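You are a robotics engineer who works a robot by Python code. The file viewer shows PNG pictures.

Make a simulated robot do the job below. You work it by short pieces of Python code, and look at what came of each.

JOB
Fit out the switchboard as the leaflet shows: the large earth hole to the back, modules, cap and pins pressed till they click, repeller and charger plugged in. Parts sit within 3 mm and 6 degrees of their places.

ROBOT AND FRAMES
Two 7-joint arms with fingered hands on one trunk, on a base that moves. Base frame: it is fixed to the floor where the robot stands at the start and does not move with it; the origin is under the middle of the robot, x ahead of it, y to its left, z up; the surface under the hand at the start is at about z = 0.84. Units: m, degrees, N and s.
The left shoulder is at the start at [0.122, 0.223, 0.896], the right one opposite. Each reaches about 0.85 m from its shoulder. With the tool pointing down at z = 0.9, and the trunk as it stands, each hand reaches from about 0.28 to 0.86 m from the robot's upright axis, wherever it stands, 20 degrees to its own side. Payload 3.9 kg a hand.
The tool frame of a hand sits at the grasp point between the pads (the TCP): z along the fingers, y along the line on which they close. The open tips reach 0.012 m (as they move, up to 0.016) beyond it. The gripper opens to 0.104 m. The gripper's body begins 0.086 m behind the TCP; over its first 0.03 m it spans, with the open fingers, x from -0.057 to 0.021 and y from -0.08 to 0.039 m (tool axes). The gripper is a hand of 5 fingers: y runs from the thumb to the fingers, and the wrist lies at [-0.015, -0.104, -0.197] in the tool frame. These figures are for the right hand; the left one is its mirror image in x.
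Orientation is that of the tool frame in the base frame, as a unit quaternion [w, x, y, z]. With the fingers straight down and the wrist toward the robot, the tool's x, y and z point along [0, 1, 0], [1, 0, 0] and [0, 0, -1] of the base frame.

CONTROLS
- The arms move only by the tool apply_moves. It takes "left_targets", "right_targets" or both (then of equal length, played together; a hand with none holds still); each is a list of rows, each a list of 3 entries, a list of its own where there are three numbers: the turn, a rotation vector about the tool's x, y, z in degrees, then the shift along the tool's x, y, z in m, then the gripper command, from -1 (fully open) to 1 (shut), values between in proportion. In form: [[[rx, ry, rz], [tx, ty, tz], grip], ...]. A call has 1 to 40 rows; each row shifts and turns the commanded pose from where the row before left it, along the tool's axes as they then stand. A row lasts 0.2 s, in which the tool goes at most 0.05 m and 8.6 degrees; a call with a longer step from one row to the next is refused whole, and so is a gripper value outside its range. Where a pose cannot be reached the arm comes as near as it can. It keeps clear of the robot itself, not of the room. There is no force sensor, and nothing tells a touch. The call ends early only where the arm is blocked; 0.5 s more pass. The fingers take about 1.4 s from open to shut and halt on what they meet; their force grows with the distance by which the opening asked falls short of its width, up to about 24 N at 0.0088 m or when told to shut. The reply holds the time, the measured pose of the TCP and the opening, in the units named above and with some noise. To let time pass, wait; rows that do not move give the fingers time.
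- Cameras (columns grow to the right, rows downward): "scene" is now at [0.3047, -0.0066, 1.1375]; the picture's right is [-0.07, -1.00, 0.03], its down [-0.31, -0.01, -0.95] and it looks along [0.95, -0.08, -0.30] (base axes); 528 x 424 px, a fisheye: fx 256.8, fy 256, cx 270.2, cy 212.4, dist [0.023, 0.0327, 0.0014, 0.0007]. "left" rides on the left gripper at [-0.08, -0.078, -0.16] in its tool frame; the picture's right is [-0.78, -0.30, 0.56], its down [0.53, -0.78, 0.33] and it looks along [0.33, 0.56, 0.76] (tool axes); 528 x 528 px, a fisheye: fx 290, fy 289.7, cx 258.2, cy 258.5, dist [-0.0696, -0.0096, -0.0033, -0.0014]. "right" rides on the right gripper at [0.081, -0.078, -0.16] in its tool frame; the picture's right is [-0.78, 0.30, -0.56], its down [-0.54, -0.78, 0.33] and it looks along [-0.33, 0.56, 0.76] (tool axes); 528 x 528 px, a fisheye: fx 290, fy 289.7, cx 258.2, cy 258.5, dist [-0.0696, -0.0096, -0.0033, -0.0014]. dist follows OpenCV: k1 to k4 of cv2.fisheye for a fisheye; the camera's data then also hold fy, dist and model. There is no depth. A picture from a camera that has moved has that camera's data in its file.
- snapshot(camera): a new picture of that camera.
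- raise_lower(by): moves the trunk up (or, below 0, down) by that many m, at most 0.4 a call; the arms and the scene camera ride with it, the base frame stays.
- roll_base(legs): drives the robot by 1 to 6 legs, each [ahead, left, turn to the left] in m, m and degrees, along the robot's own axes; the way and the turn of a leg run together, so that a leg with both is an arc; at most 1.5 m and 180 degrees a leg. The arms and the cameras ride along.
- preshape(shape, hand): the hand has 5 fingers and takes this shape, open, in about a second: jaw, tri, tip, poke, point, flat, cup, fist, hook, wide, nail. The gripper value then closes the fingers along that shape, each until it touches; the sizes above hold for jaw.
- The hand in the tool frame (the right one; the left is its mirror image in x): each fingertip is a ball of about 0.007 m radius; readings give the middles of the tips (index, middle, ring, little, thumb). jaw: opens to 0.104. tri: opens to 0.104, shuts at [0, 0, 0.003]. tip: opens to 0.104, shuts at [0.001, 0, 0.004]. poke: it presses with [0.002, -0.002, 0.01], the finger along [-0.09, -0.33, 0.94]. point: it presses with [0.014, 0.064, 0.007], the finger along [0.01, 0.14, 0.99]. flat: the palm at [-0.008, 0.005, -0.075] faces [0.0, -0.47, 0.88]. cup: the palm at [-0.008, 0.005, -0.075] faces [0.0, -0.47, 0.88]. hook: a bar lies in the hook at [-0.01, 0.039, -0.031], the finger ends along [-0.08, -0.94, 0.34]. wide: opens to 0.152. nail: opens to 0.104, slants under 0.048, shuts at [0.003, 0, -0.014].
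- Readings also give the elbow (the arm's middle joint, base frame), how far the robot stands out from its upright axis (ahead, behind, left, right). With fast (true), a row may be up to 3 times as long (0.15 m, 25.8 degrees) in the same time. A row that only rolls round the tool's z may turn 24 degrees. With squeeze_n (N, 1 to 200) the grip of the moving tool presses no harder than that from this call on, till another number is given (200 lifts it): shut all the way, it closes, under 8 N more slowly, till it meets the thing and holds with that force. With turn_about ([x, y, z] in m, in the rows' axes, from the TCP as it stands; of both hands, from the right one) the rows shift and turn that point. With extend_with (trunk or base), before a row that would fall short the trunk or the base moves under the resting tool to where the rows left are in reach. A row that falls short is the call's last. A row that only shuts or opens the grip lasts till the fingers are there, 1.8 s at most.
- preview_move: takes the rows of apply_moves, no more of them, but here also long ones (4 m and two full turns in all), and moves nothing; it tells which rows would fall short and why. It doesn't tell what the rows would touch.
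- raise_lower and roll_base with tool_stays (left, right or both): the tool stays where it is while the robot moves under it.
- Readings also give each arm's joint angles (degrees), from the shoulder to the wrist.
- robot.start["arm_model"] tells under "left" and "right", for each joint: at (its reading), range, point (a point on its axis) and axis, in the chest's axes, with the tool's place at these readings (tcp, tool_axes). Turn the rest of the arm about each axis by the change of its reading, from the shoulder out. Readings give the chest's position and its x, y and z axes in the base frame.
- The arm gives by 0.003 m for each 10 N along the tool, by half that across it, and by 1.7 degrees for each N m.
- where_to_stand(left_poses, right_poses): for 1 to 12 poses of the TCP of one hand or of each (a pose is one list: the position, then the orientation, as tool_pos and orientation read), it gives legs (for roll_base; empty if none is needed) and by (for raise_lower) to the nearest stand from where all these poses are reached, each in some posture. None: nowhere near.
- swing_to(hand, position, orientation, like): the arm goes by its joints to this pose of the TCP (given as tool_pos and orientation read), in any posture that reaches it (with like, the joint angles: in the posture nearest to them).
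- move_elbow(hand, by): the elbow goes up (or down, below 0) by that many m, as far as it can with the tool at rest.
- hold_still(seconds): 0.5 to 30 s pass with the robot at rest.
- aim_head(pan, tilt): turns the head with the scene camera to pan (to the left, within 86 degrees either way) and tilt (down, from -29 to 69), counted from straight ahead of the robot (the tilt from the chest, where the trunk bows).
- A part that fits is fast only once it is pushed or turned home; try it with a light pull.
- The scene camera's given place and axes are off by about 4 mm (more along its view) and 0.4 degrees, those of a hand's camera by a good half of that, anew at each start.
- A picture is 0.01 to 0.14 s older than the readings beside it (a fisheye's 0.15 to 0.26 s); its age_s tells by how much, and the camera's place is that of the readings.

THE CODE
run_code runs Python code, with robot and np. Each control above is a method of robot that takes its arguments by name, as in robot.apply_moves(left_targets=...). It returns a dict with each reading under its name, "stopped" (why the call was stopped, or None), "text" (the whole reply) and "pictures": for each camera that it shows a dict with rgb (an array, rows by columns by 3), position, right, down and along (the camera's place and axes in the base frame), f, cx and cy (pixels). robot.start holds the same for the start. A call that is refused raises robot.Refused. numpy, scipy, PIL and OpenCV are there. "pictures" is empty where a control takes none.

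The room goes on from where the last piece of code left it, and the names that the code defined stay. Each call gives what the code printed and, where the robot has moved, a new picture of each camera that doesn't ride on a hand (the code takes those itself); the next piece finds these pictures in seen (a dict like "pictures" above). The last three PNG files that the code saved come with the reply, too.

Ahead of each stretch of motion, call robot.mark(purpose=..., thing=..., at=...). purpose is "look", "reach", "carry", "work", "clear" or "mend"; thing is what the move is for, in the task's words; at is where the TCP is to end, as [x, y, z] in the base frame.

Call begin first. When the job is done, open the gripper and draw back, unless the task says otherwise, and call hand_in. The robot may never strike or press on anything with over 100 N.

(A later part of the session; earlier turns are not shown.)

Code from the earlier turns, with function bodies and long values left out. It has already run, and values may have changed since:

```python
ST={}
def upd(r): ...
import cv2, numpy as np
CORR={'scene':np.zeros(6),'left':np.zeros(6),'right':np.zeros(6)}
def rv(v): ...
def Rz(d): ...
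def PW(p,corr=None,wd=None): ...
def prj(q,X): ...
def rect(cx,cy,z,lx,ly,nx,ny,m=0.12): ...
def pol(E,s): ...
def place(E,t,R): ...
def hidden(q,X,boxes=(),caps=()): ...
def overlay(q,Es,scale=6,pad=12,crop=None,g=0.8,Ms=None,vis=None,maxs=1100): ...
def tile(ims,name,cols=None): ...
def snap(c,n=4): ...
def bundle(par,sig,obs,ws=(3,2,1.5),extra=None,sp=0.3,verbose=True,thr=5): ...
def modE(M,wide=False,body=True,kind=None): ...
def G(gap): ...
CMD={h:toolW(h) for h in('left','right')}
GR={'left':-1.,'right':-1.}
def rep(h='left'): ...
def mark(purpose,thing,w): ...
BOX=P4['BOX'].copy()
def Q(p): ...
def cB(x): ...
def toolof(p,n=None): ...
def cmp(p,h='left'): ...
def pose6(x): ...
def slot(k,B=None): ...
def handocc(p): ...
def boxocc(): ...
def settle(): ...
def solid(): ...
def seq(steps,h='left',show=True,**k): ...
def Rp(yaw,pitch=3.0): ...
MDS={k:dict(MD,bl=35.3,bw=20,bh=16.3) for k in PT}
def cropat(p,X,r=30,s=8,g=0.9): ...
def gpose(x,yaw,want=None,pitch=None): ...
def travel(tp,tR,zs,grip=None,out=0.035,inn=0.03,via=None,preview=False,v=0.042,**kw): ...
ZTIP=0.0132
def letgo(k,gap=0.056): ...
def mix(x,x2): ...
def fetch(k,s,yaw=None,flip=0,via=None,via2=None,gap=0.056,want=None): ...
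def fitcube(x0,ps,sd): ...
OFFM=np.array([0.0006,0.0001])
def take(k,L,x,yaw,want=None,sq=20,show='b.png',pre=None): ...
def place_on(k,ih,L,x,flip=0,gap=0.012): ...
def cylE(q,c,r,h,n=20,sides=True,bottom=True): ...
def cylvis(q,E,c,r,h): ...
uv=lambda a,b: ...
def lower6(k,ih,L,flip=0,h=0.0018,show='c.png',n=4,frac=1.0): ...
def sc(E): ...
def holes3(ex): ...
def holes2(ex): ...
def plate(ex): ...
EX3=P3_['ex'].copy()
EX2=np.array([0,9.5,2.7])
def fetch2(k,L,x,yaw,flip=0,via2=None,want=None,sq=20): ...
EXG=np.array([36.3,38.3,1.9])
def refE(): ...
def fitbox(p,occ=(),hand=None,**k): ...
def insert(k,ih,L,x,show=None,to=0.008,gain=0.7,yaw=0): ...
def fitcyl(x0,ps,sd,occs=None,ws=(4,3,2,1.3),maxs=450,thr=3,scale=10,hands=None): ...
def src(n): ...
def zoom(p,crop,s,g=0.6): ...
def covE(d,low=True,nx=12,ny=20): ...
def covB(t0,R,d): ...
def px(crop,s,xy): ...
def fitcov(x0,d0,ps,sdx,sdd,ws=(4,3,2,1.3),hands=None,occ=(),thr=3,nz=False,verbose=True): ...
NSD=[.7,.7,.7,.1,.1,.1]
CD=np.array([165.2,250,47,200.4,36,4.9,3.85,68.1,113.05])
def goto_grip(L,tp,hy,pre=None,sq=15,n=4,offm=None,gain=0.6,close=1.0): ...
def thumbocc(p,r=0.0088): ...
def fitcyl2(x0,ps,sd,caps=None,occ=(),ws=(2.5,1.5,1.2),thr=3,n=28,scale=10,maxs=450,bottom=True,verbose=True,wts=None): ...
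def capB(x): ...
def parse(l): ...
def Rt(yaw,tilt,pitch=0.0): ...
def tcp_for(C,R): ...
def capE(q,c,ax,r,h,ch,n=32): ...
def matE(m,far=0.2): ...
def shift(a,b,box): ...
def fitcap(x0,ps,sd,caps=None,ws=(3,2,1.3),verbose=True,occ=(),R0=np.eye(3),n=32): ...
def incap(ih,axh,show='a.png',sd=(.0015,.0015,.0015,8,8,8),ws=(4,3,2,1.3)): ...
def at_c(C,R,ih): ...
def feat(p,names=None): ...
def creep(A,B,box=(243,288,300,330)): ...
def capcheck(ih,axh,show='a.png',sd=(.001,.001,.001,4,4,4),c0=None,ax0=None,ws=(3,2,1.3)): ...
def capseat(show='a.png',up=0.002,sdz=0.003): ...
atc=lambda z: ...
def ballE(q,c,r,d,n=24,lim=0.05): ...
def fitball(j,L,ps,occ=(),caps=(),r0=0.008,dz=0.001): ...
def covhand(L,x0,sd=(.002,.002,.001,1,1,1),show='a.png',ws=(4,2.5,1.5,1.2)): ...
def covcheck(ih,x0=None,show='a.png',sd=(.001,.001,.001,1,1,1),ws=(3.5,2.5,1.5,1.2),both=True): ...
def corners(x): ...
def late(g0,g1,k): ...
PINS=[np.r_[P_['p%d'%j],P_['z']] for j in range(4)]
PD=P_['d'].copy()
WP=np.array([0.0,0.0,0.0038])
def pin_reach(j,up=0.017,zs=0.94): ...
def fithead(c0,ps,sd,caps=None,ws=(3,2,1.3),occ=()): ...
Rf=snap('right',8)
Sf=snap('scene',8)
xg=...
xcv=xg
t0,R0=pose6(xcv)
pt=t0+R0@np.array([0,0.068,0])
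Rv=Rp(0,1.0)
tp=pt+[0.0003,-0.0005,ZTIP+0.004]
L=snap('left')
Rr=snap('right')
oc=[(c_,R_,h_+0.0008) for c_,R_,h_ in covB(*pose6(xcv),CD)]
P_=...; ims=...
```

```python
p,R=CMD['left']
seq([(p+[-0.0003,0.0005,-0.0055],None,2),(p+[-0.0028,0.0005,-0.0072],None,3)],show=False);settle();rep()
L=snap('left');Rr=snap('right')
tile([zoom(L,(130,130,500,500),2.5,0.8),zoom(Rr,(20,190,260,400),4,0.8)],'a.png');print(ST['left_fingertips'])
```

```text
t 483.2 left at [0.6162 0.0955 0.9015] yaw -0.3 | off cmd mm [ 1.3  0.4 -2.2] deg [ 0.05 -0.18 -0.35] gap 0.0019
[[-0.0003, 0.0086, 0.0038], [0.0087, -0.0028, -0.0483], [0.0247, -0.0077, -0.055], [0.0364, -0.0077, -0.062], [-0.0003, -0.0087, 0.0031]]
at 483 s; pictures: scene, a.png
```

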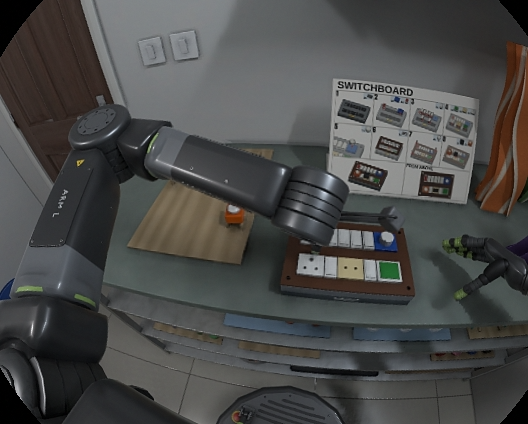

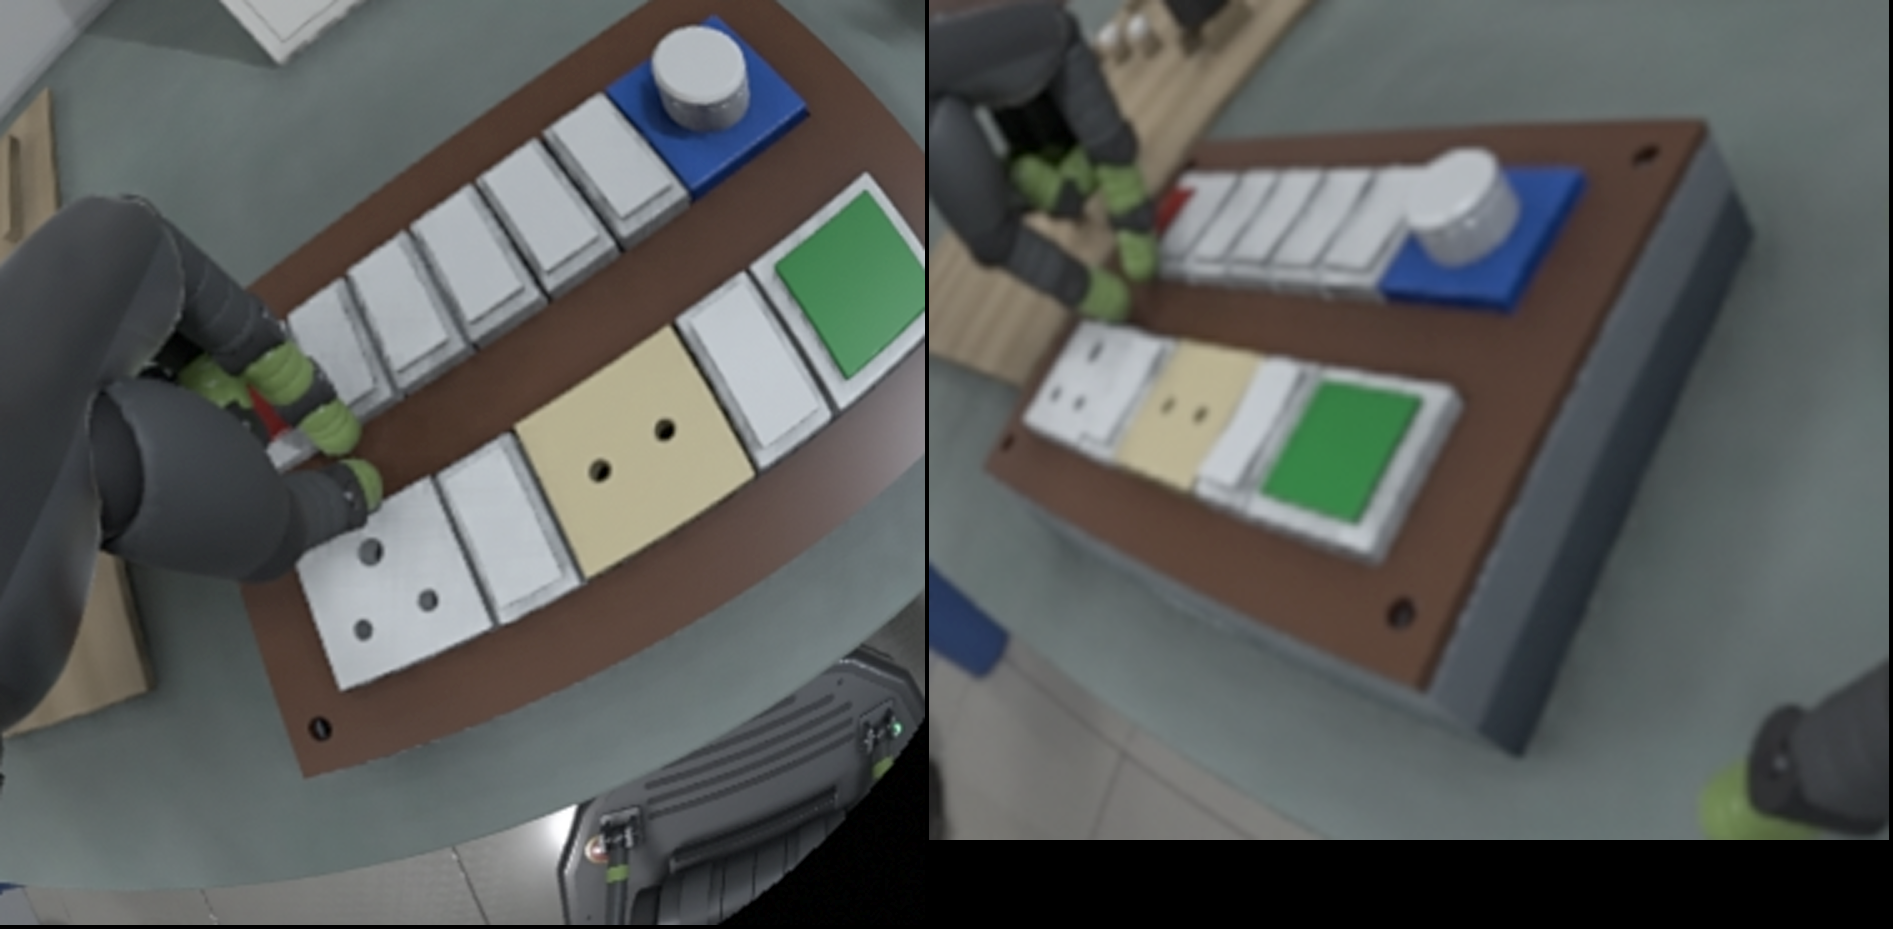

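```python
xg=np.r_[BOX[:3]+[0,0,0.0049],BOX[3],0,0];Sx=snap('scene')
for it in range(2):
    oc=[(c_,R_,h_+0.0008) for c_,R_,h_ in covB(*pose6(xg),CD)]
    fitbox(L,oc,L);fitbox(Rr,oc,L)
    for ps in ([L],[Rr],[L,Rr]):
        P_,ims=fitcov(xg,CD,ps,(.001,.001,.001,1,1,1),[1e-4]*9,ws=(3,2,1.5,1.2),verbose=False,hands=[L]*len(ps),occ=boxocc()+solid());x=P_['x']
        print(np.round((x[:3]-BOX[:3]-[0,0,0.0049])*1e3,2),x[3:].round(2))
    xg=x
corners(xg);tile(ims,'a.png');xcv=xg;Lcv,Rcv=L,Rr
E,v=fitbox(Rr,oc,L);E2,v2=fitbox(L,oc,L);tile([overlay(Q(Rr),E,vis=[v],scale=4,maxs=900),overlay(Q(L),E2,vis=[v2],scale=4,maxs=900)],'b.png')
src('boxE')
```

```text
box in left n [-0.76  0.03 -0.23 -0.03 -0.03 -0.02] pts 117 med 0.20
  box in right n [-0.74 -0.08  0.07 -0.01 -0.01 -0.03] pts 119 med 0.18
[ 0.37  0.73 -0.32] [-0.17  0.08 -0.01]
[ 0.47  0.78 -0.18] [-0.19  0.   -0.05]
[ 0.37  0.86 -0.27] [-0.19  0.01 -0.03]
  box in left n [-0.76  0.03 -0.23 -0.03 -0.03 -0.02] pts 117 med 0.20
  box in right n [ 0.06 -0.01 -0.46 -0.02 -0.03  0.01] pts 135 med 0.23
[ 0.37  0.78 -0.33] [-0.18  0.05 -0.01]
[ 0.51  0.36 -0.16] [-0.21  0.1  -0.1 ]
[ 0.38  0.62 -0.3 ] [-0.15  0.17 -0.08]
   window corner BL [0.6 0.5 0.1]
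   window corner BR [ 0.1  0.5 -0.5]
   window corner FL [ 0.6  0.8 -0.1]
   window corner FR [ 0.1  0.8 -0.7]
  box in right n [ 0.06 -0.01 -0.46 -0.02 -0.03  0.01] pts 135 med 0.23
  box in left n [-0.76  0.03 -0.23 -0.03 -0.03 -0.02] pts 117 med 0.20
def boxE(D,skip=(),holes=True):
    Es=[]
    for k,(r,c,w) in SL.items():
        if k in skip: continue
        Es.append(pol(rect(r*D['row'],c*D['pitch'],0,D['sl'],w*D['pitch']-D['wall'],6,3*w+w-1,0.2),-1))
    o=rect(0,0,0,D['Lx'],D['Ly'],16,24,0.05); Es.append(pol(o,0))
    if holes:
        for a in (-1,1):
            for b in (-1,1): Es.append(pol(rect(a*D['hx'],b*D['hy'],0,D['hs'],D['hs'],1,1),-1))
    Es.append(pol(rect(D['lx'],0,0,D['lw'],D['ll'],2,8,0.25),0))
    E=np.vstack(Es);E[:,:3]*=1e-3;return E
at 483 s; pictures: a.png, b.png
```

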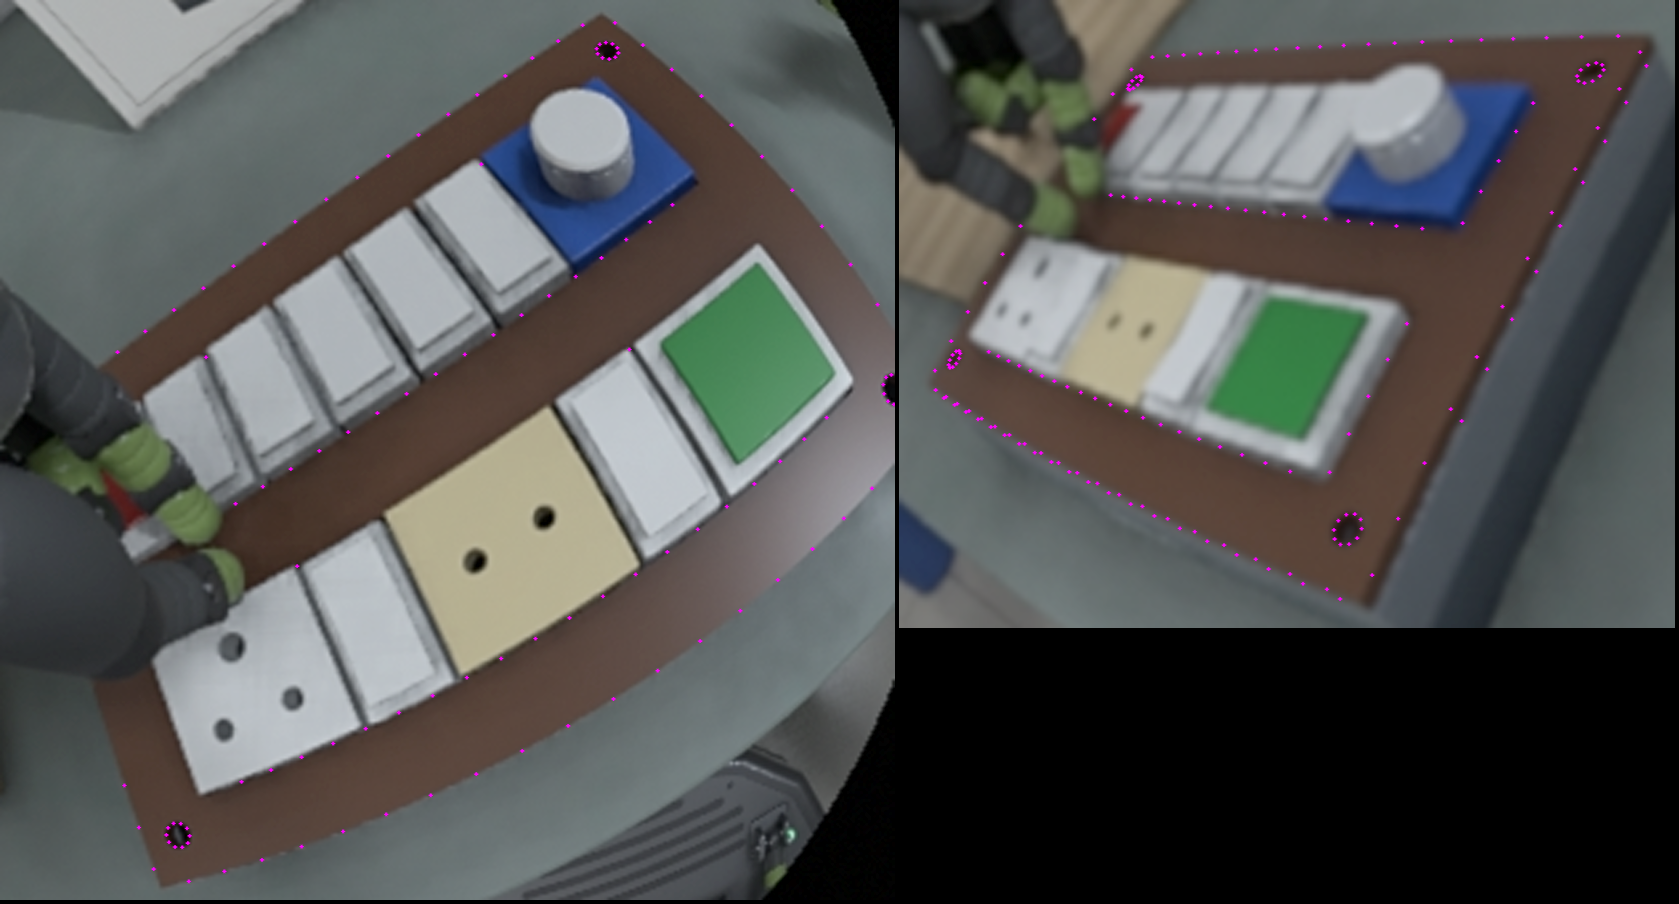

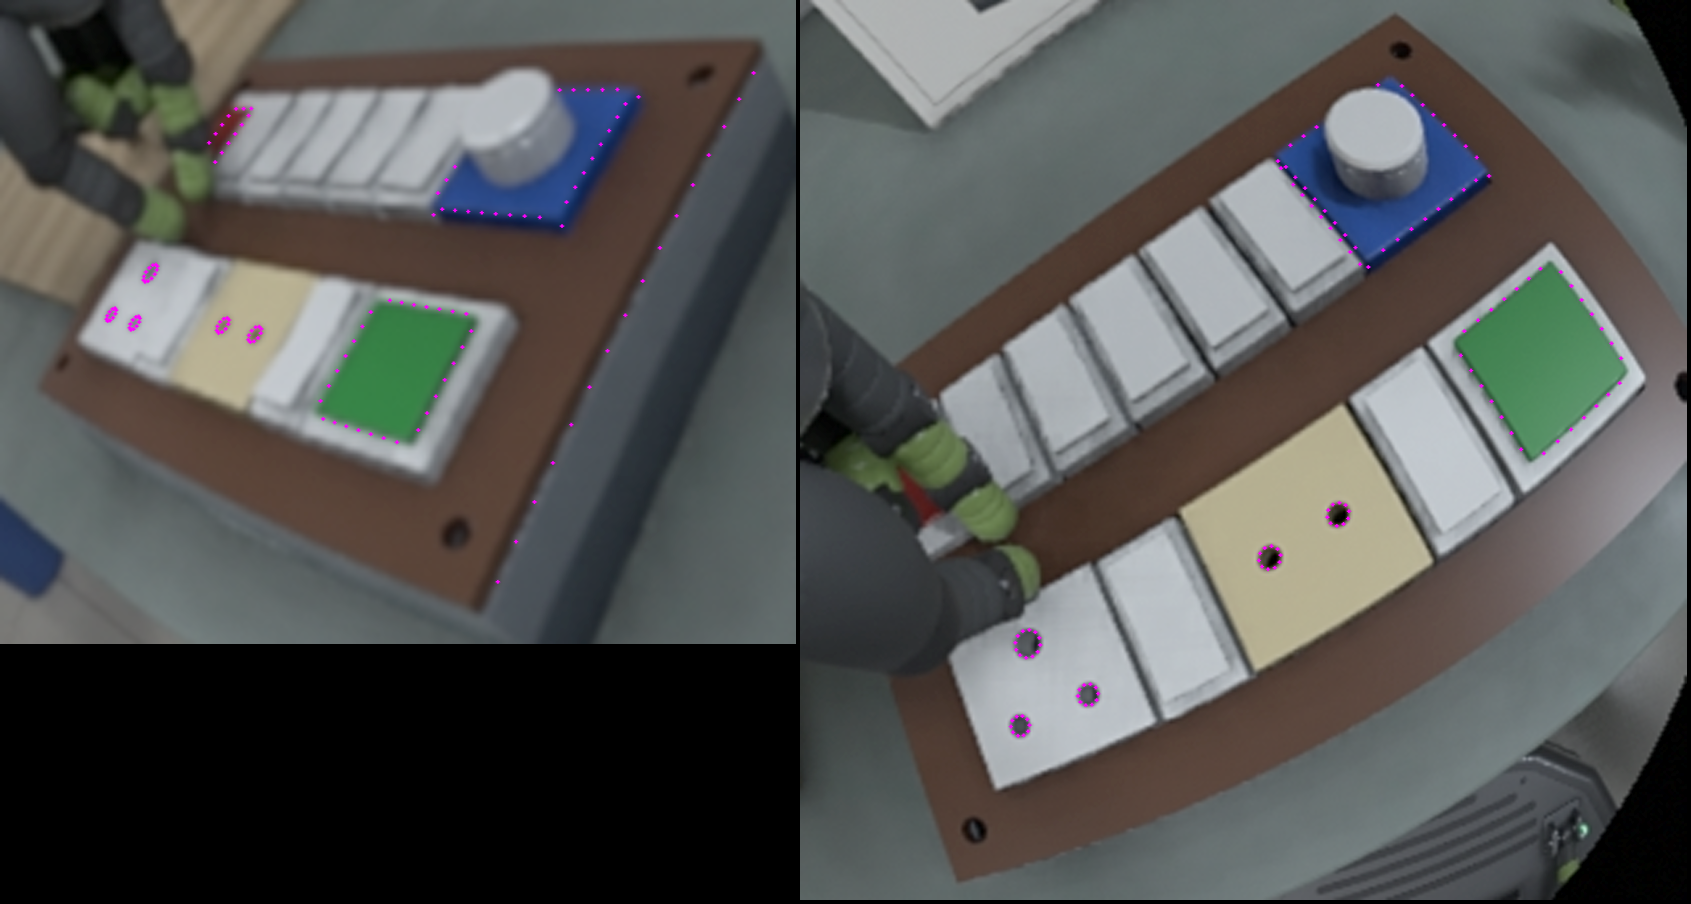

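```python
XC=np.r_[xcv[:2],BOX[2]+0.0047,xcv[3],0,0];ZCV=BOX[2]+0.0049
def covtop(x): 
    E=covE(CD,low=False);return place(E,*pose6(x))
def modsE():
    Rb=Rz(BOX[3]);at=lambda s,h:slot(s)+[0,0,h]
    return np.vstack([place(sc(pol(rect(0,0,1.26,29.9,15.5,6,3),0)),at('ind',0.0095),Rb),place(modE(MDS['blue'],True,body=False),at('blue',0.0095),Rb),place(holes3(EX3),at('sock3',0.01),Rb),place(holes2(EX2),at('sock2',0.01),Rb),place(plate(EXG),at('green',0.0095),Rb)])
PLACED={}
def placedocc(): return [b for k in PLACED for b in PLACED[k]]
def fitref(ps,hand,occ=(),caps=(),sdc=.0003,verbose=False,ws=(3,2,1.3)):
    global XC
    par={'c':[XC[0],XC[1],XC[3]]};sig={'c':[sdc,sdc,sdc*400]};obs=[];Em=modsE();cps=(handocc(hand) if hand is not None else [])+list(caps)
    B=list(occ)+boxocc()+placedocc()+covB(*pose6(XC),CD)
    for i,p in enumerate(ps):
        par['n%d'%i]=[0]*6;sig['n%d'%i]=NSD if p['cam']!='scene' else [1.5,1.5,1.5,.2,.2,.2]
        obs.append(((lambda P_,p=p,i=i:PW(p,CORR[p['cam']]+P_['n%d'%i])),(lambda P_:np.vstack([Em,covtop(np.r_[P_['c'][:2],XC[2],P_['c'][2],0,0])])),(lambda P_,q,E:~hidden(q,E[:,:3],B,cps)),0.5))
    P_,SD,Ms,rs=bundle(par,sig,obs,ws=ws,verbose=False)
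    for i,p in enumerate(ps): p['n']=P_['n%d'%i]
    XC=np.r_[P_['c'][:2],XC[2],P_['c'][2],0,0]
    if verbose: print('  ref pts',[len(r) for r in rs],'med',[round(float(np.median(np.abs(r))),2) for r in rs if len(r)],'cover off',((XC[:2]-BOX[:2])*1e3).round(2),round(XC[3]-BOX[3],2))
fitref([Lcv,Rcv],Lcv,verbose=True,sdc=.001)
def pin_down(L,c,gain=0.6):
    tp,tR=gpose(c,0,WP,pitch=0.5);a,Ra=toolof(L);p,R=CMD['left'];d=tp-a;d[:2]-=gain*(OFFM-(a-p)[:2]);d[2]-=gain*(0.0005-(a-p)[2]);assert np.linalg.norm(d[:2])<0.005 and -0.025<d[2]<0,d
    seq([(p+d,G(0.023),4)],show=False);settle()
    L=snap('left');cmp(L);c2,ims=fithead(c,[L],[.002,.002,.0005],ws=(4,3,2,1.3));a,Ra=toolof(L);ih=Ra.T@(c2-a);print('  head in hand',(ih*1e3).round(2),ST['left_fingertips'][0],ST['left_fingertips'][4])
    tile(ims+[zoom(L,(220,250,330,360),5,0.8)],'b.png');return L,c2,ih
Lp0,cp=pin_reach(3)
Lp1,cp1,ihp=pin_down(Lp0,cp)
```

```text
ref pts [224, 243] med [0.15, 0.18] cover off [0.32 0.81] -0.18
t 486.8 left at [0.8358 0.3951 0.8879] yaw 0.1 | off cmd mm [ 4.5  0.6 -1.7] deg [ 0.19 -0.07  0.06] gap 0.0247
  cam-derived tool [0.835  0.3938 0.8876] off cmd mm [ 3.62 -0.75 -1.99] deg [0.02 0.1  0.02]
  moved from the earlier fit by [-0.   0.2  0. ]
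  cam-derived tool [0.8317 0.3941 0.8727] off cmd mm [ 2.16 -0.87 -0.44] deg [0.02 0.07 0.02]
  head in hand [1.33 0.25 3.77] [-0.0002, 0.018, 0.0046] [-0.0004, -0.019, 0.0025]
at 489 s; pictures: scene, a.png, b.png
```

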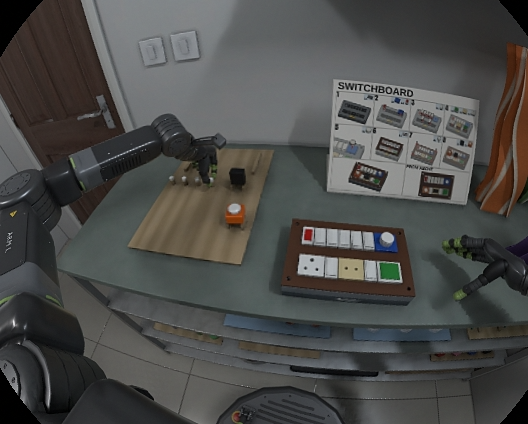

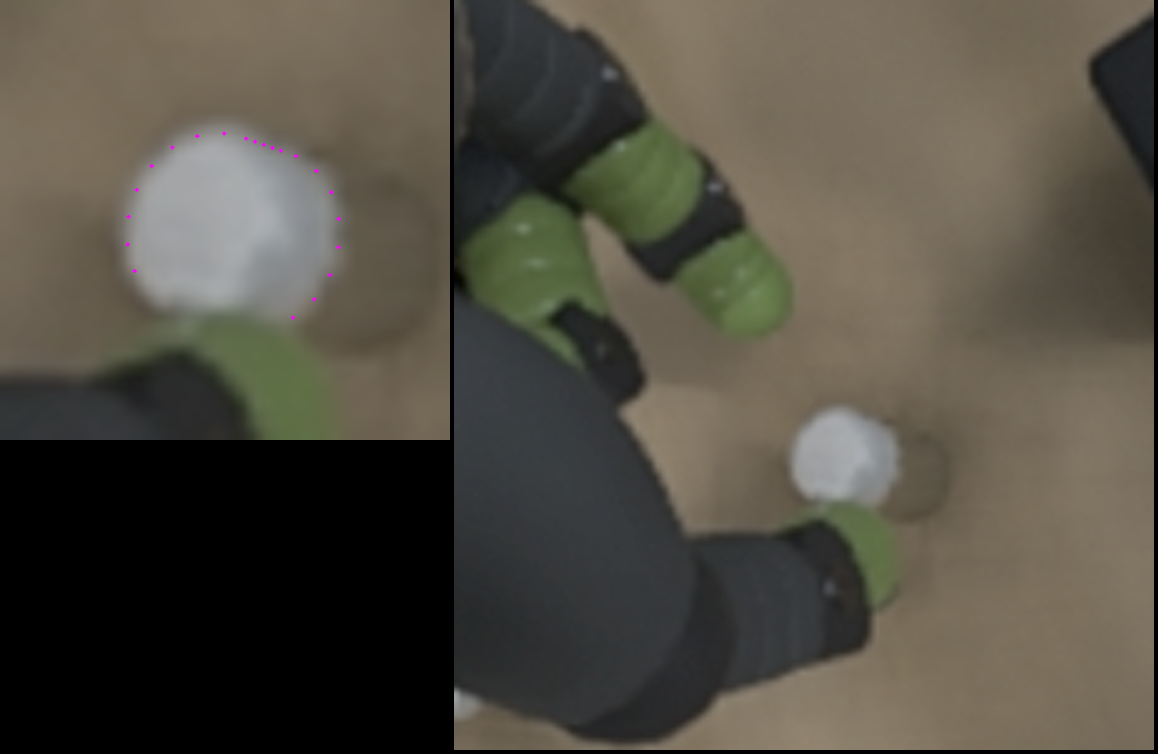

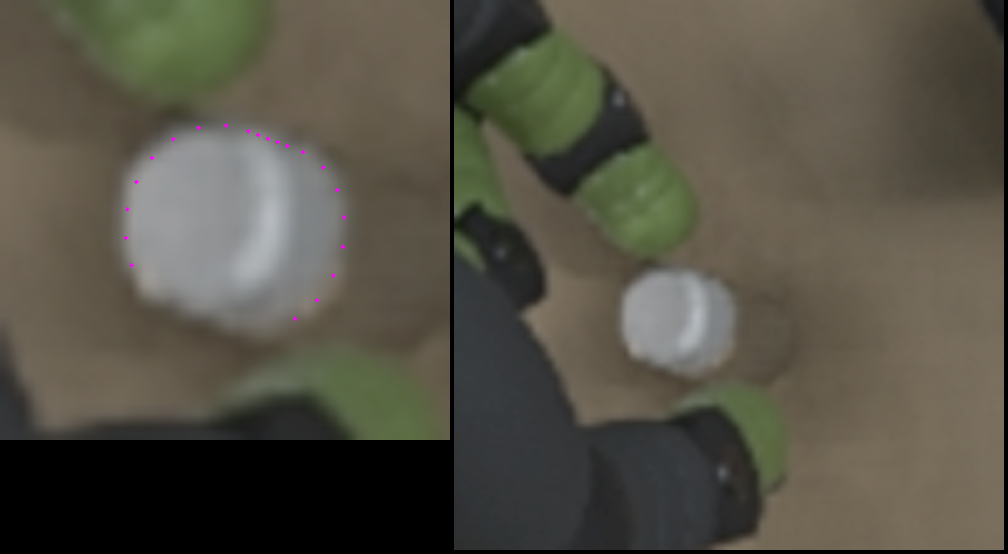

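```python
def pin_take(ih,lift=0.026,sq=4):
    p,R=CMD['left'];e=R@(ih-WP);e[2]=0;print('  correction',(e*1e3).round(1))
    steps=[(p+e*0.85,None,1)] if np.abs(e).max()>0.0007 else []
    seq(steps+[(None,1.0,1)],show=False,squeeze_n=sq);p=CMD['left'][0]
    mark('carry','pin',p+[0,0,lift]);seq([(p+[0,0,0.006],None,1),(p+[0,0,0.013],None,1),(p+[0,0,lift],None,2)],show=False);settle();rep()
    return snap('left')
Lp2=pin_take(ihp);print(ST['left_fingertips'])
tile([zoom(Lp2,(230,270,320,350),10,0.8),zoom(snap('scene'),(185,145,245,200),14,0.8)],'a.png')
```

```text
correction [0.2 1.3 0. ]
t 492.3 left at [0.831  0.3958 0.8977] yaw 0.1 | off cmd mm [ 1.3 -0.4 -1.4] deg [ 0.19 -0.07  0.06] gap 0.0064
[[-0.0005, 0.0122, 0.0046], [0.0091, -0.004, -0.0549], [0.0253, -0.0055, -0.0622], [0.0358, -0.0074, -0.0672], [-0.0011, -0.0132, 0.0023]]
at 492 s; pictures: scene, a.png
```

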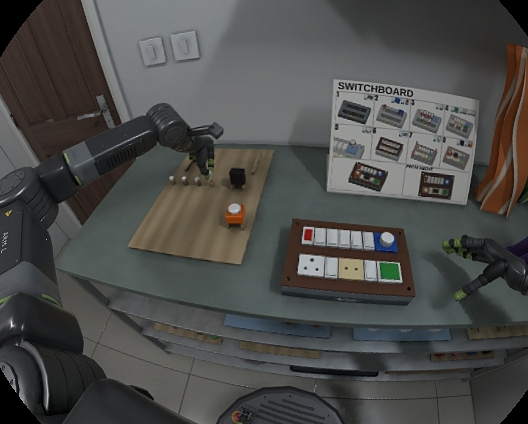

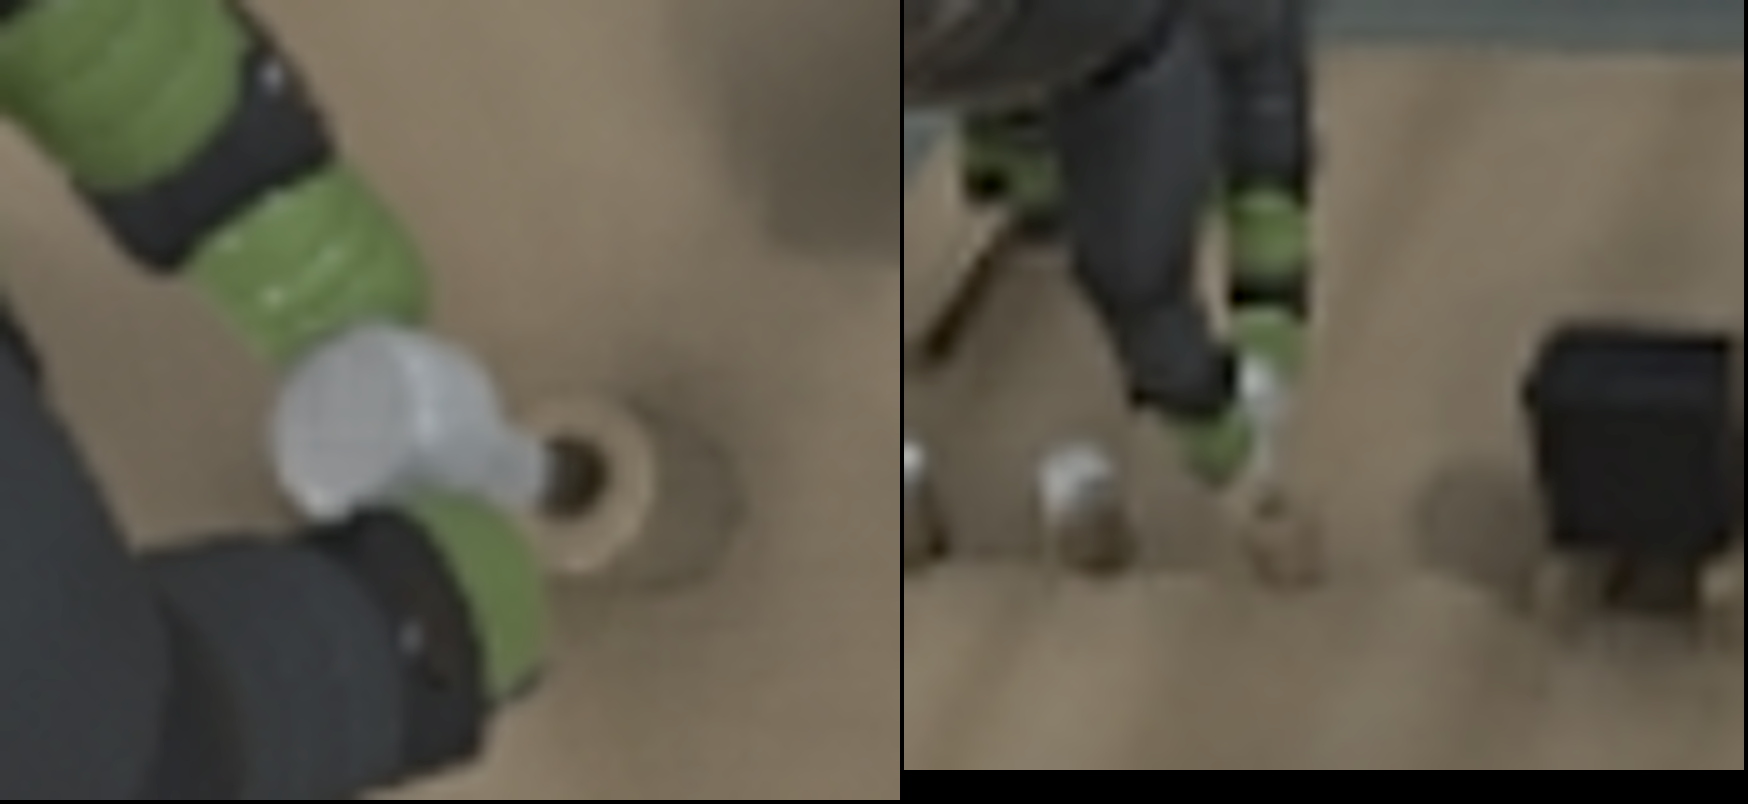

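```python
SK=np.array([0.003,0.0155,0.001])  # shank radius, length, rounding
def pinE(q,c,ax,sk=None):
    sk=SK if sk is None else sk;ax=np.array(ax)/np.linalg.norm(ax)
    E1,v1=capE(q,c,ax,*PD,n=20);c2=c-ax*(PD[1]/2+sk[1]/2);E2,v2=capE(q,c2,-ax,sk[0],sk[1],sk[2],n=14)
    v2[:14]=False
    def inside(X,c_,r,h):  # ray to the camera passes through this cylinder
        d=q['position']-X;d/=np.linalg.norm(d,axis=1)[:,None];o=np.zeros(len(X),bool)
        for s in np.arange(-0.03,0.03,0.0005):
            Y=X+d*s-c_;z=Y@ax;o|=(np.abs(z)<h/2)&(np.linalg.norm(Y-z[:,None]*ax,axis=1)<r)
        return o
    return np.vstack([E1,E2]),lambda:np.r_[v1&~inside(E1[:,:3],c2,sk[0]+0.0005,sk[1]),v2&~inside(E2[:,:3],c,PD[0]+0.0004,PD[1]+0.0008)]
def tipsocc(p,rt=0.0082,ri=0.0066):
    a,R=toolof(p);T=np.array(p['st']['left_fingertips']);caps=[]
    for j,d,r in ((0,np.array([0,0.4,-1]),ri),(4,np.array([0.0,-0.45,-1]),rt)):
        d=d/np.linalg.norm(d);caps+=[(a+R@(T[j]+d*s),r+s*0.1) for s in np.arange(0,0.05,0.004)]
    return caps
def fitpin(c0,ax0,ps,hand,sd=(.001,.001,.001,4,4),sds=(1e-6,1e-6,1e-6),ws=(3,2,1.3),occ=(),pad=10):
    axf=lambda x:rv(np.radians([x[3],x[4],0]))@ax0;obs=[];caps=tipsocc(hand) if hand is not None else []
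    for p in ps:
        q=Q(p);ef=lambda P_,q=q:pinE(q,P_['x'][:3],axf(P_['x']),P_['s'])
        obs.append(((lambda P_,q=q:q),(lambda P_,ef=ef:ef(P_)[0]),(lambda P_,q,E,ef=ef:ef(P_)[1]()&~hidden(q,E[:,:3],list(occ),caps)),0.5 if p['cam']=='left' else 0.6))
    P_,SD,Ms,rs=bundle({'x':[*c0,0,0],'s':list(SK)},{'x':list(sd),'s':list(sds)},obs,ws=ws,thr=3,verbose=False)
    return P_['x'][:3],axf(P_['x']),P_['s'],SD,[overlay(o[0](P_),o[1](P_),vis=[o[2](P_,o[0](P_),o[1](P_))],scale=12,maxs=560,pad=pad) for o in obs]
HOLES=dict(FR=(-1,-1),BR=(1,-1),BL=(1,1),FL=(-1,1))
def hole(k):
    a_,b_=HOLES[k];l=np.array([a_*0.068,b_*0.113,0]);hb=BOX[:3]+Rz(BOX[3])@l;hc=XC[:3]+Rz(XC[3])@l
    return np.r_[hb[:2]+0.3*(hc-hb)[:2],ZCV]
def pintip(c,ax): return c-ax*(PD[1]/2+SK[1])
def pinsay(t,k,c,ax):
    tp_=pintip(c,ax);h=hole(k);print('  %s: tip err mm'%t,np.round((tp_[:2]-h[:2])*1e3,2),'head err',np.round((c[:2]-h[:2])*1e3,2),'tip above cover %.1f'%((tp_[2]-ZCV)*1e3),'head above cover %.1f'%((c[2]-PD[1]/2-ZCV)*1e3),'lean',np.degrees(ax[:2]).round(1))
def pincheck(k,ih,axh,cams=('left','right'),show='a.png',c0=None,ax0=None,**kw):
    ps=[snap(c_) for c_ in cams];L=ps[0];a,Ra=toolof(L);c=a+Ra@ih if c0 is None else c0
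    fitref(ps,L,caps=[(c-[0,0,z],0.008 if z==0 else 0.005) for z in (0,0.006,0.012,0.018)],verbose=True);cmp(L);a,Ra=toolof(L)
    c=a+Ra@ih if c0 is None else c0;ax=Ra@axh if ax0 is None else ax0;pinsay('prior',k,c,ax)
    c,ax,s,SD,ims=fitpin(c,ax,ps,L,occ=boxocc()+covB(*pose6(XC),CD)+solid(),**kw);pinsay('fit',k,c,ax)
    if 'sds' in kw: print('  shank',s*1e3,SD['s']*1e3,SD['x'])
    tile(ims,show);return ps,c,ax,s
def pin_inhand(L,show='b.png'):
    a,Ra=toolof(L);c,ax,s,SD,ims=fitpin(a+Ra@WP,np.array([0,0,1.]),[L],L,sd=(.0015,.0015,.0005,4,4),ws=(3.5,2.5,1.5,1.2));ih=Ra.T@(c-a);axh=Ra.T@ax
    print('  in hand',(ih*1e3).round(2),'axis',axh.round(3),SD['x'][3:].round(1));tile(ims,show);return ih,axh
def pin_carry(k,ih,axh,h=0.011,level=0.5):
    tR=Rp(0,0.5);ax=tR@axh;w=np.cross(ax,[0,0,1.]);tR=rv(w*level)@tR
    tp=hole(k)+[0,0,h]-tR@(ih-axh*(PD[1]/2+SK[1]));mark('carry','pin',tp-[0,0,h+0.011])
    travel(tp,tR,0.948,inn=0.02,v=0.038);settle()
ihp,axp=pin_inhand(Lp2)
pin_carry('FR',ihp,axp)
ps,c,ax,s=pincheck('FR',ihp,axp,sds=(.0004,.002,.0007),ws=(4,3,2,1.3))
```

```text
in hand [-1.71 -0.36  3.9 ] axis [-0.029 -0.041 -0.999] [1.  1.1]
t 497.2 left at [ 0.5486 -0.0826  0.9177] yaw -0.4 | off cmd mm [-0.6  1.4 -0.9] deg [ 0.19 -0.37 -0.34] gap 0.0064
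  ref pts [52, 110] med [0.2, 0.18] cover off [0.27 0.74] -0.18
  cam-derived tool [ 0.549  -0.0809  0.9181] off cmd mm [-0.24  3.14 -0.48] deg [ 0.16 -0.35 -0.4 ]
  prior: tip err mm [-0.1   3.23] head err [-0.53  2.9 ] tip above cover 10.5 head above cover 26.0 lean [-1.3 -1. ]
  fit: tip err mm [-0.42  2.4 ] head err [-0.72  2.16] tip above cover 11.5 head above cover 27.0 lean [-0.9 -0.7]
  shank [ 2.9589 15.3935  0.964 ] [0.1406 0.6426 0.6695] [0.0002 0.0002 0.0003 1.4464 0.8501]
at 498 s; pictures: scene, b.png, a.png
```

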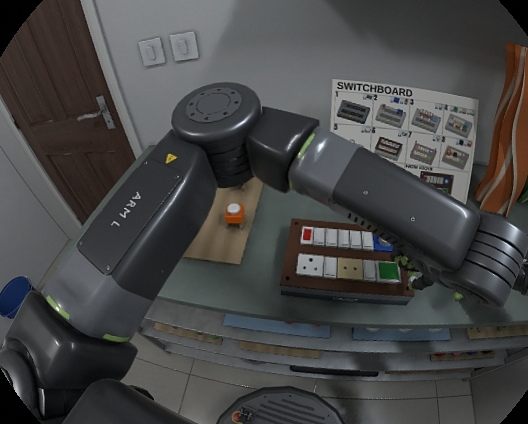

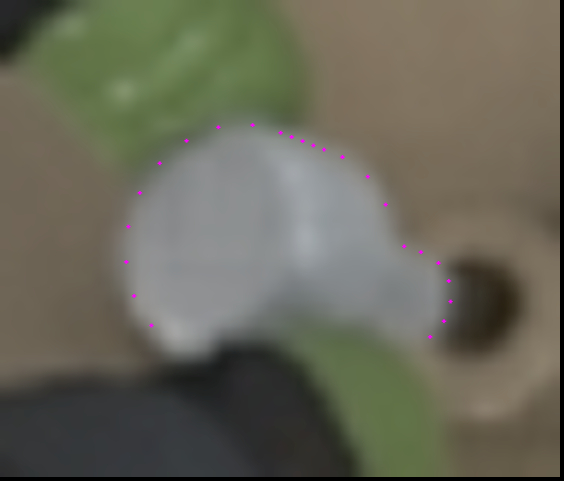

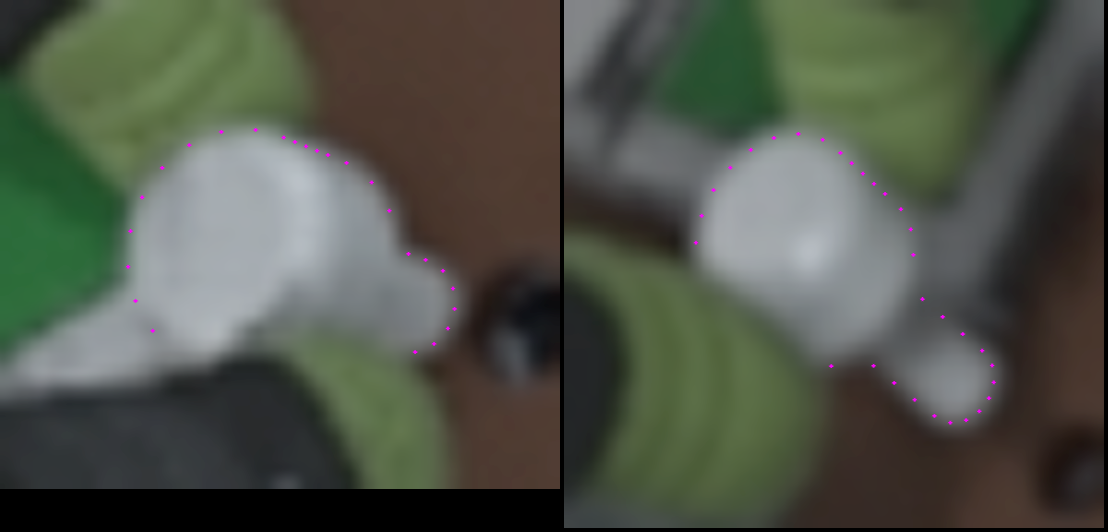

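```python
SK=np.array([0.003,0.0155,0.001])
def refshow(ps,k,name='b.png',r=45):
    E=np.vstack([modsE(),covtop(XC)]);ims=[]
    for p in ps:
        uv=prj(Q(p),hole(k)).round().astype(int);ims.append(overlay(Q(p),E,scale=9,crop=(max(0,uv[0]-r),max(0,uv[1]-r),uv[0]+r,uv[1]+r),maxs=900))
    tile(ims,name)
refshow(ps,'FR');print([p['n'].round(2) for p in ps])
```

```text
[array([-0.13, -0.56,  0.33,  0.04, -0.01,  0.  ]), array([-0.77, -0.06,  0.16, -0.05, -0.04,  0.03])]
at 498 s; pictures: b.png
```

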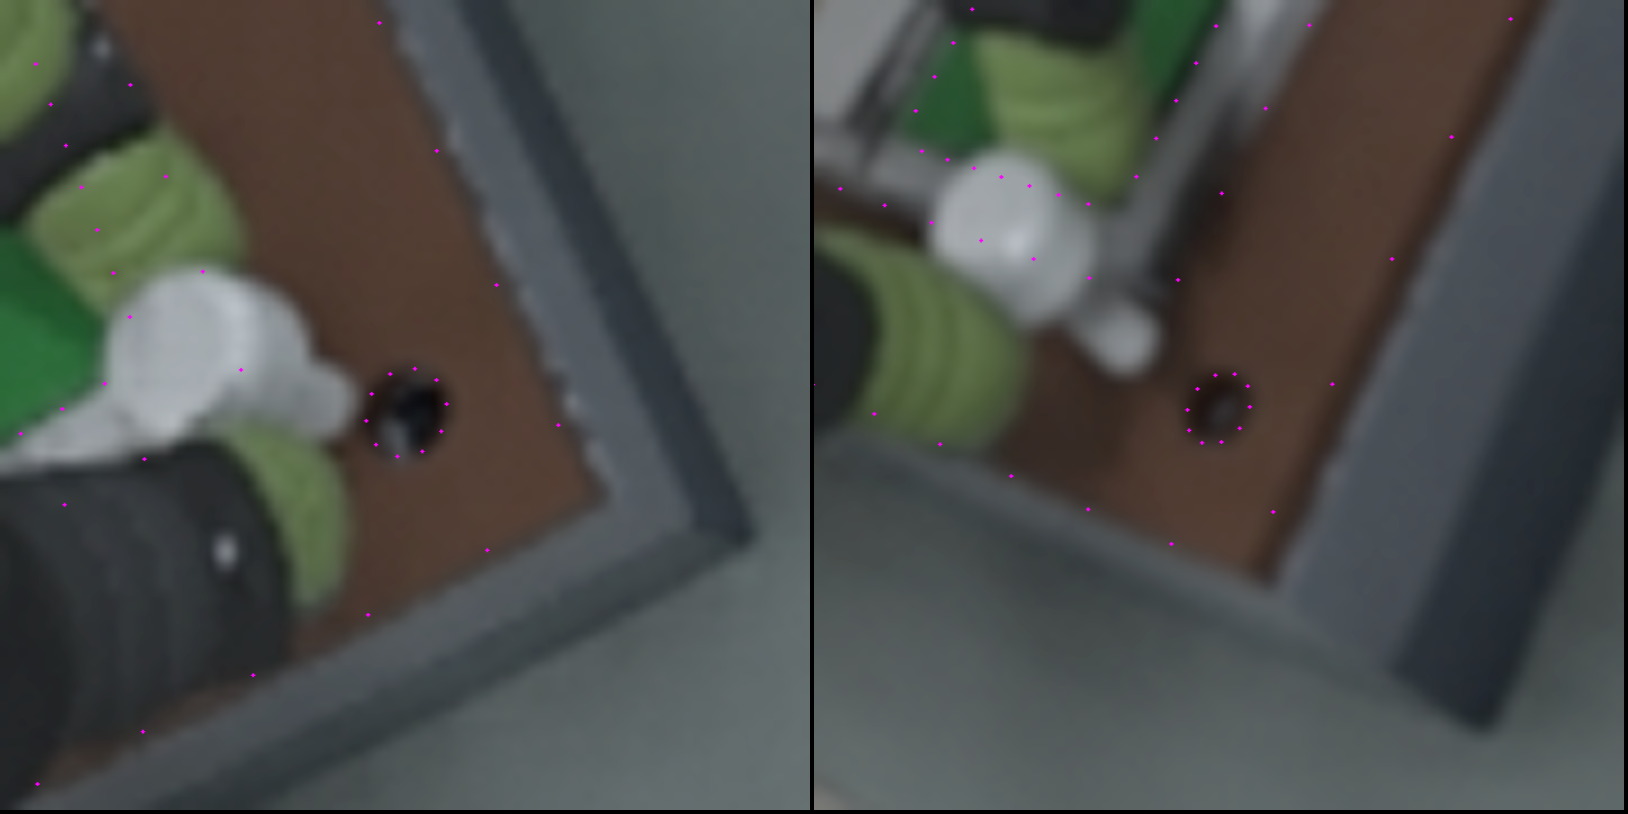

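```python
OFP=np.array([0.0004,0.0008])
def pin_lower(k,ps,c,ax,h=0.0016,gain=0.5,n=3,cams=('left','right'),show='a.png',lev=0.7):
    L=ps[0];a,Ra=toolof(L);ih=Ra.T@(c-a);axh=Ra.T@ax;p,R=CMD['left']
    dR=rv(np.cross(ax,[0,0,1.])*lev);tipl=ih-axh*(PD[1]/2+SK[1]);d=hole(k)+[0,0,h]-dR@Ra@tipl-a
    d[:2]-=gain*(OFP-(a-p)[:2]);d[2]-=0.5*(-0.0012-(a-p)[2]);assert np.linalg.norm(d[:2])<0.006 and d[2]<0.0005,d
    seq([(p+d,None,n,dR@R)],show=False);settle()
    ps,c,ax,s=pincheck(k,ih,axh,cams=cams,show=show,sd=(.0005,.0005,.0005,1,1));return ps,c,ax
ps,c,ax=pin_lower('FR',ps,c,ax)
```

```text
ref pts [37, 93] med [0.15, 0.19] cover off [0.28 0.7 ] -0.18
  cam-derived tool [ 0.5496 -0.0836  0.9085] off cmd mm [ 0.03  1.5  -0.61] deg [-0.13  0.09 -0.33]
  prior: tip err mm [-0.23 -0.58] head err [-0.17 -0.55] tip above cover 1.8 head above cover 17.3 lean [0.2 0.1]
  fit: tip err mm [-0.12 -1.03] head err [ 0.06 -1.15] tip above cover 1.8 head above cover 17.3 lean [ 0.5 -0.4]
at 499 s; pictures: scene, a.png
```

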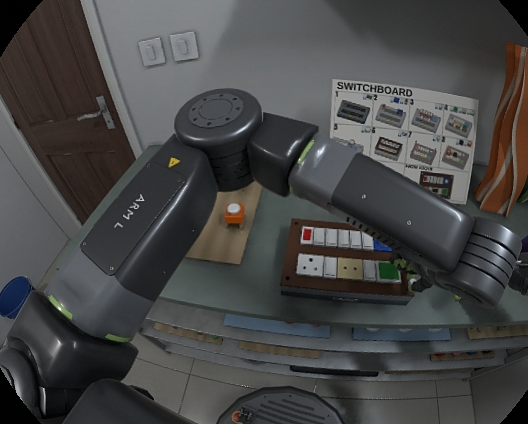

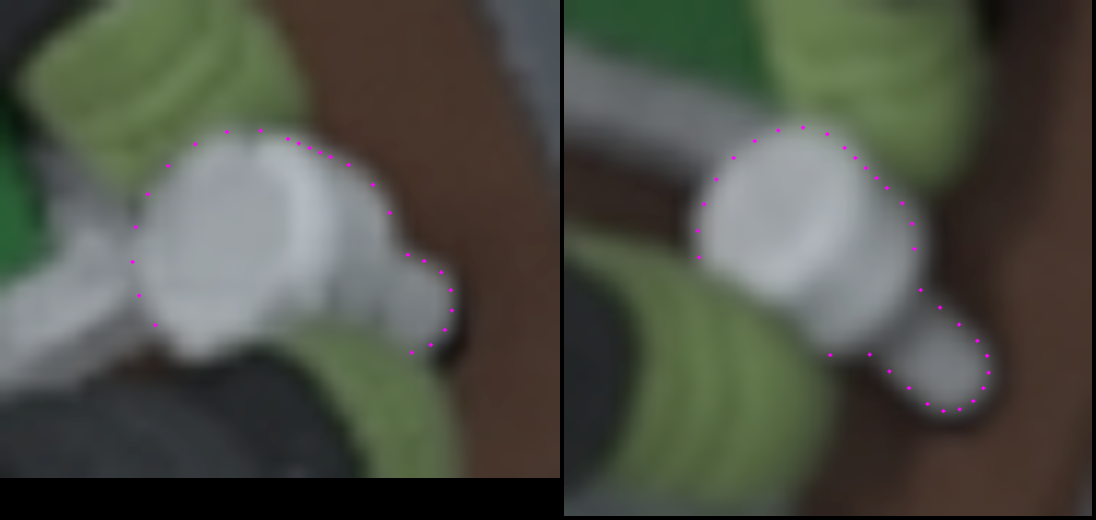

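```python
def pin_insert(k,ps,c,ax,to=0.0068,cams=('left','right'),show='a.png',gain=1.0):
    L=ps[0];a,Ra=toolof(L);ih=Ra.T@(c-a);axh=Ra.T@ax;p,R=CMD['left'];e=(pintip(c,ax)-hole(k))*gain;assert np.abs(e[:2]).max()<0.0016,e
    dz=to-(c[2]-PD[1]/2-ZCV);assert -0.0135<dz<-0.004,dz;mark('work','pin',p+[0,0,dz])
    seq([(p+[-e[0],-e[1],0],None,1),(p+[-e[0],-e[1],dz],None,5)],show=False);settle();rep()
    ps,c,ax,s=pincheck(k,ih,axh,cams=cams,show=show,sd=(.0007,.0007,.0015,3,3),ws=(4,3,2,1.3));return ps,c,ax
ps,c,ax=pin_insert('FR',ps,c,ax)
```

```text
t 501.2 left at [ 0.5508 -0.0824  0.8987] yaw -0.5 | off cmd mm [1.  1.6 0.1] deg [-0.18 -0.05 -0.43] gap 0.0067
  ref pts [35, 83] med [0.13, 0.17] cover off [0.29 0.74] -0.19
  cam-derived tool [ 0.5501 -0.083   0.8991] off cmd mm [0.42 1.04 0.49] deg [-0.12  0.06 -0.3 ]
  prior: tip err mm [ 0.41 -0.47] head err [ 0.58 -0.59] tip above cover -7.6 head above cover 7.9 lean [ 0.5 -0.4]
  fit: tip err mm [ 0.28 -0.3 ] head err [ 0.16 -0.1 ] tip above cover -6.6 head above cover 8.9 lean [-0.3  0.6]
at 501 s; pictures: scene, a.png
```

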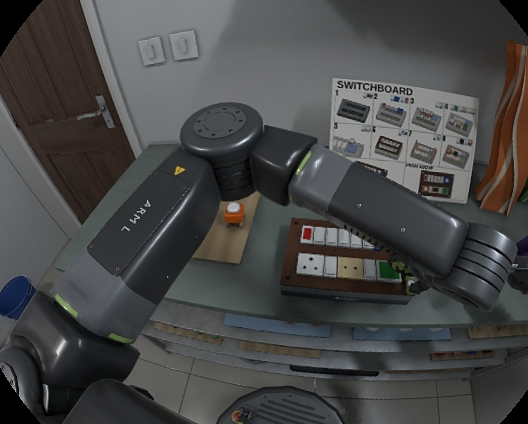

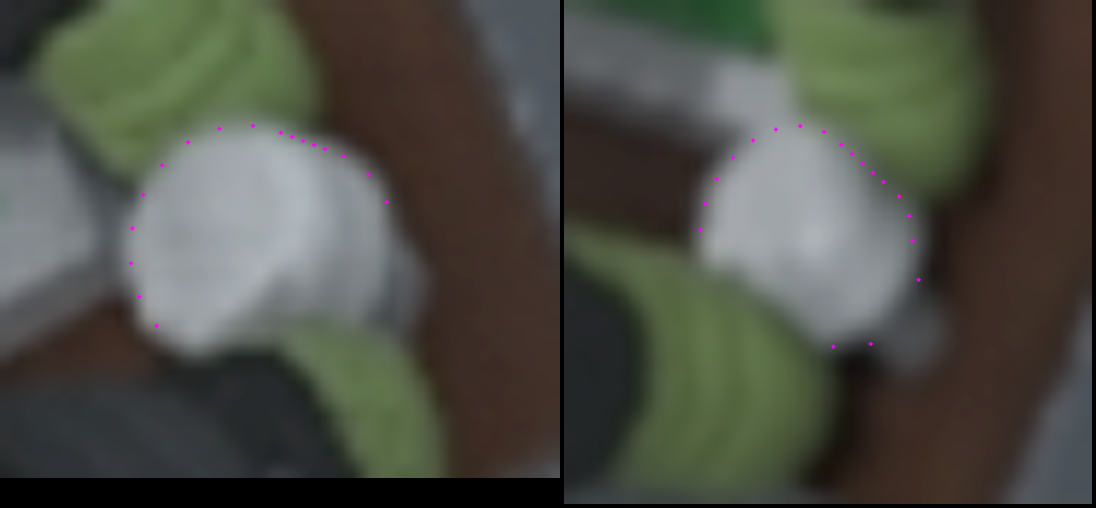

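```python
def pinseat(k,cams=('left','right'),up=0.005,sdz=0.004,show='a.png',ws=(5,3,2,1.3)):
    h=hole(k);return pincheck(k,None,None,cams=cams,show=show,c0=h+[0,0,PD[1]/2+up],ax0=np.array([0,0,1.]),sd=(.0003,.0003,sdz,2,2),ws=ws)
p,R=CMD['left'];seq([(p+[0,0,-0.002],None,1),(None,None,1)],show=False);rep()
mark('clear','pin',p+[0,0,0.02]);seq([(None,G(0.020),1),(p+[0,0,0.001],G(0.026),1)],show=False);settle()
ps,c,ax,s=pinseat('FR')
tile([cropat(p_,hole('FR')+[0,0,0.008],30,10,0.8) for p_ in ps],'b.png')
```

```text
t 501.7 left at [ 0.5503 -0.0831  0.8979] yaw -0.5 | off cmd mm [0.6 1.  1.3] deg [-0.18 -0.05 -0.43] gap 0.0067
  ref pts [37, 71] med [0.17, 0.18] cover off [0.42 0.73] -0.15
  cam-derived tool [ 0.5496 -0.0828  0.8986] off cmd mm [-0.06  1.23 -1.03] deg [ 0.01  0.01 -0.3 ]
  prior: tip err mm [-0.06  0.02] head err [-0.06  0.02] tip above cover -10.5 head above cover 5.0 lean [0. 0.]
  fit: tip err mm [-0.25  0.06] head err [-0.16  0.04] tip above cover -8.3 head above cover 7.2 lean [ 0.3 -0.1]
at 504 s; pictures: scene, a.png, b.png
```

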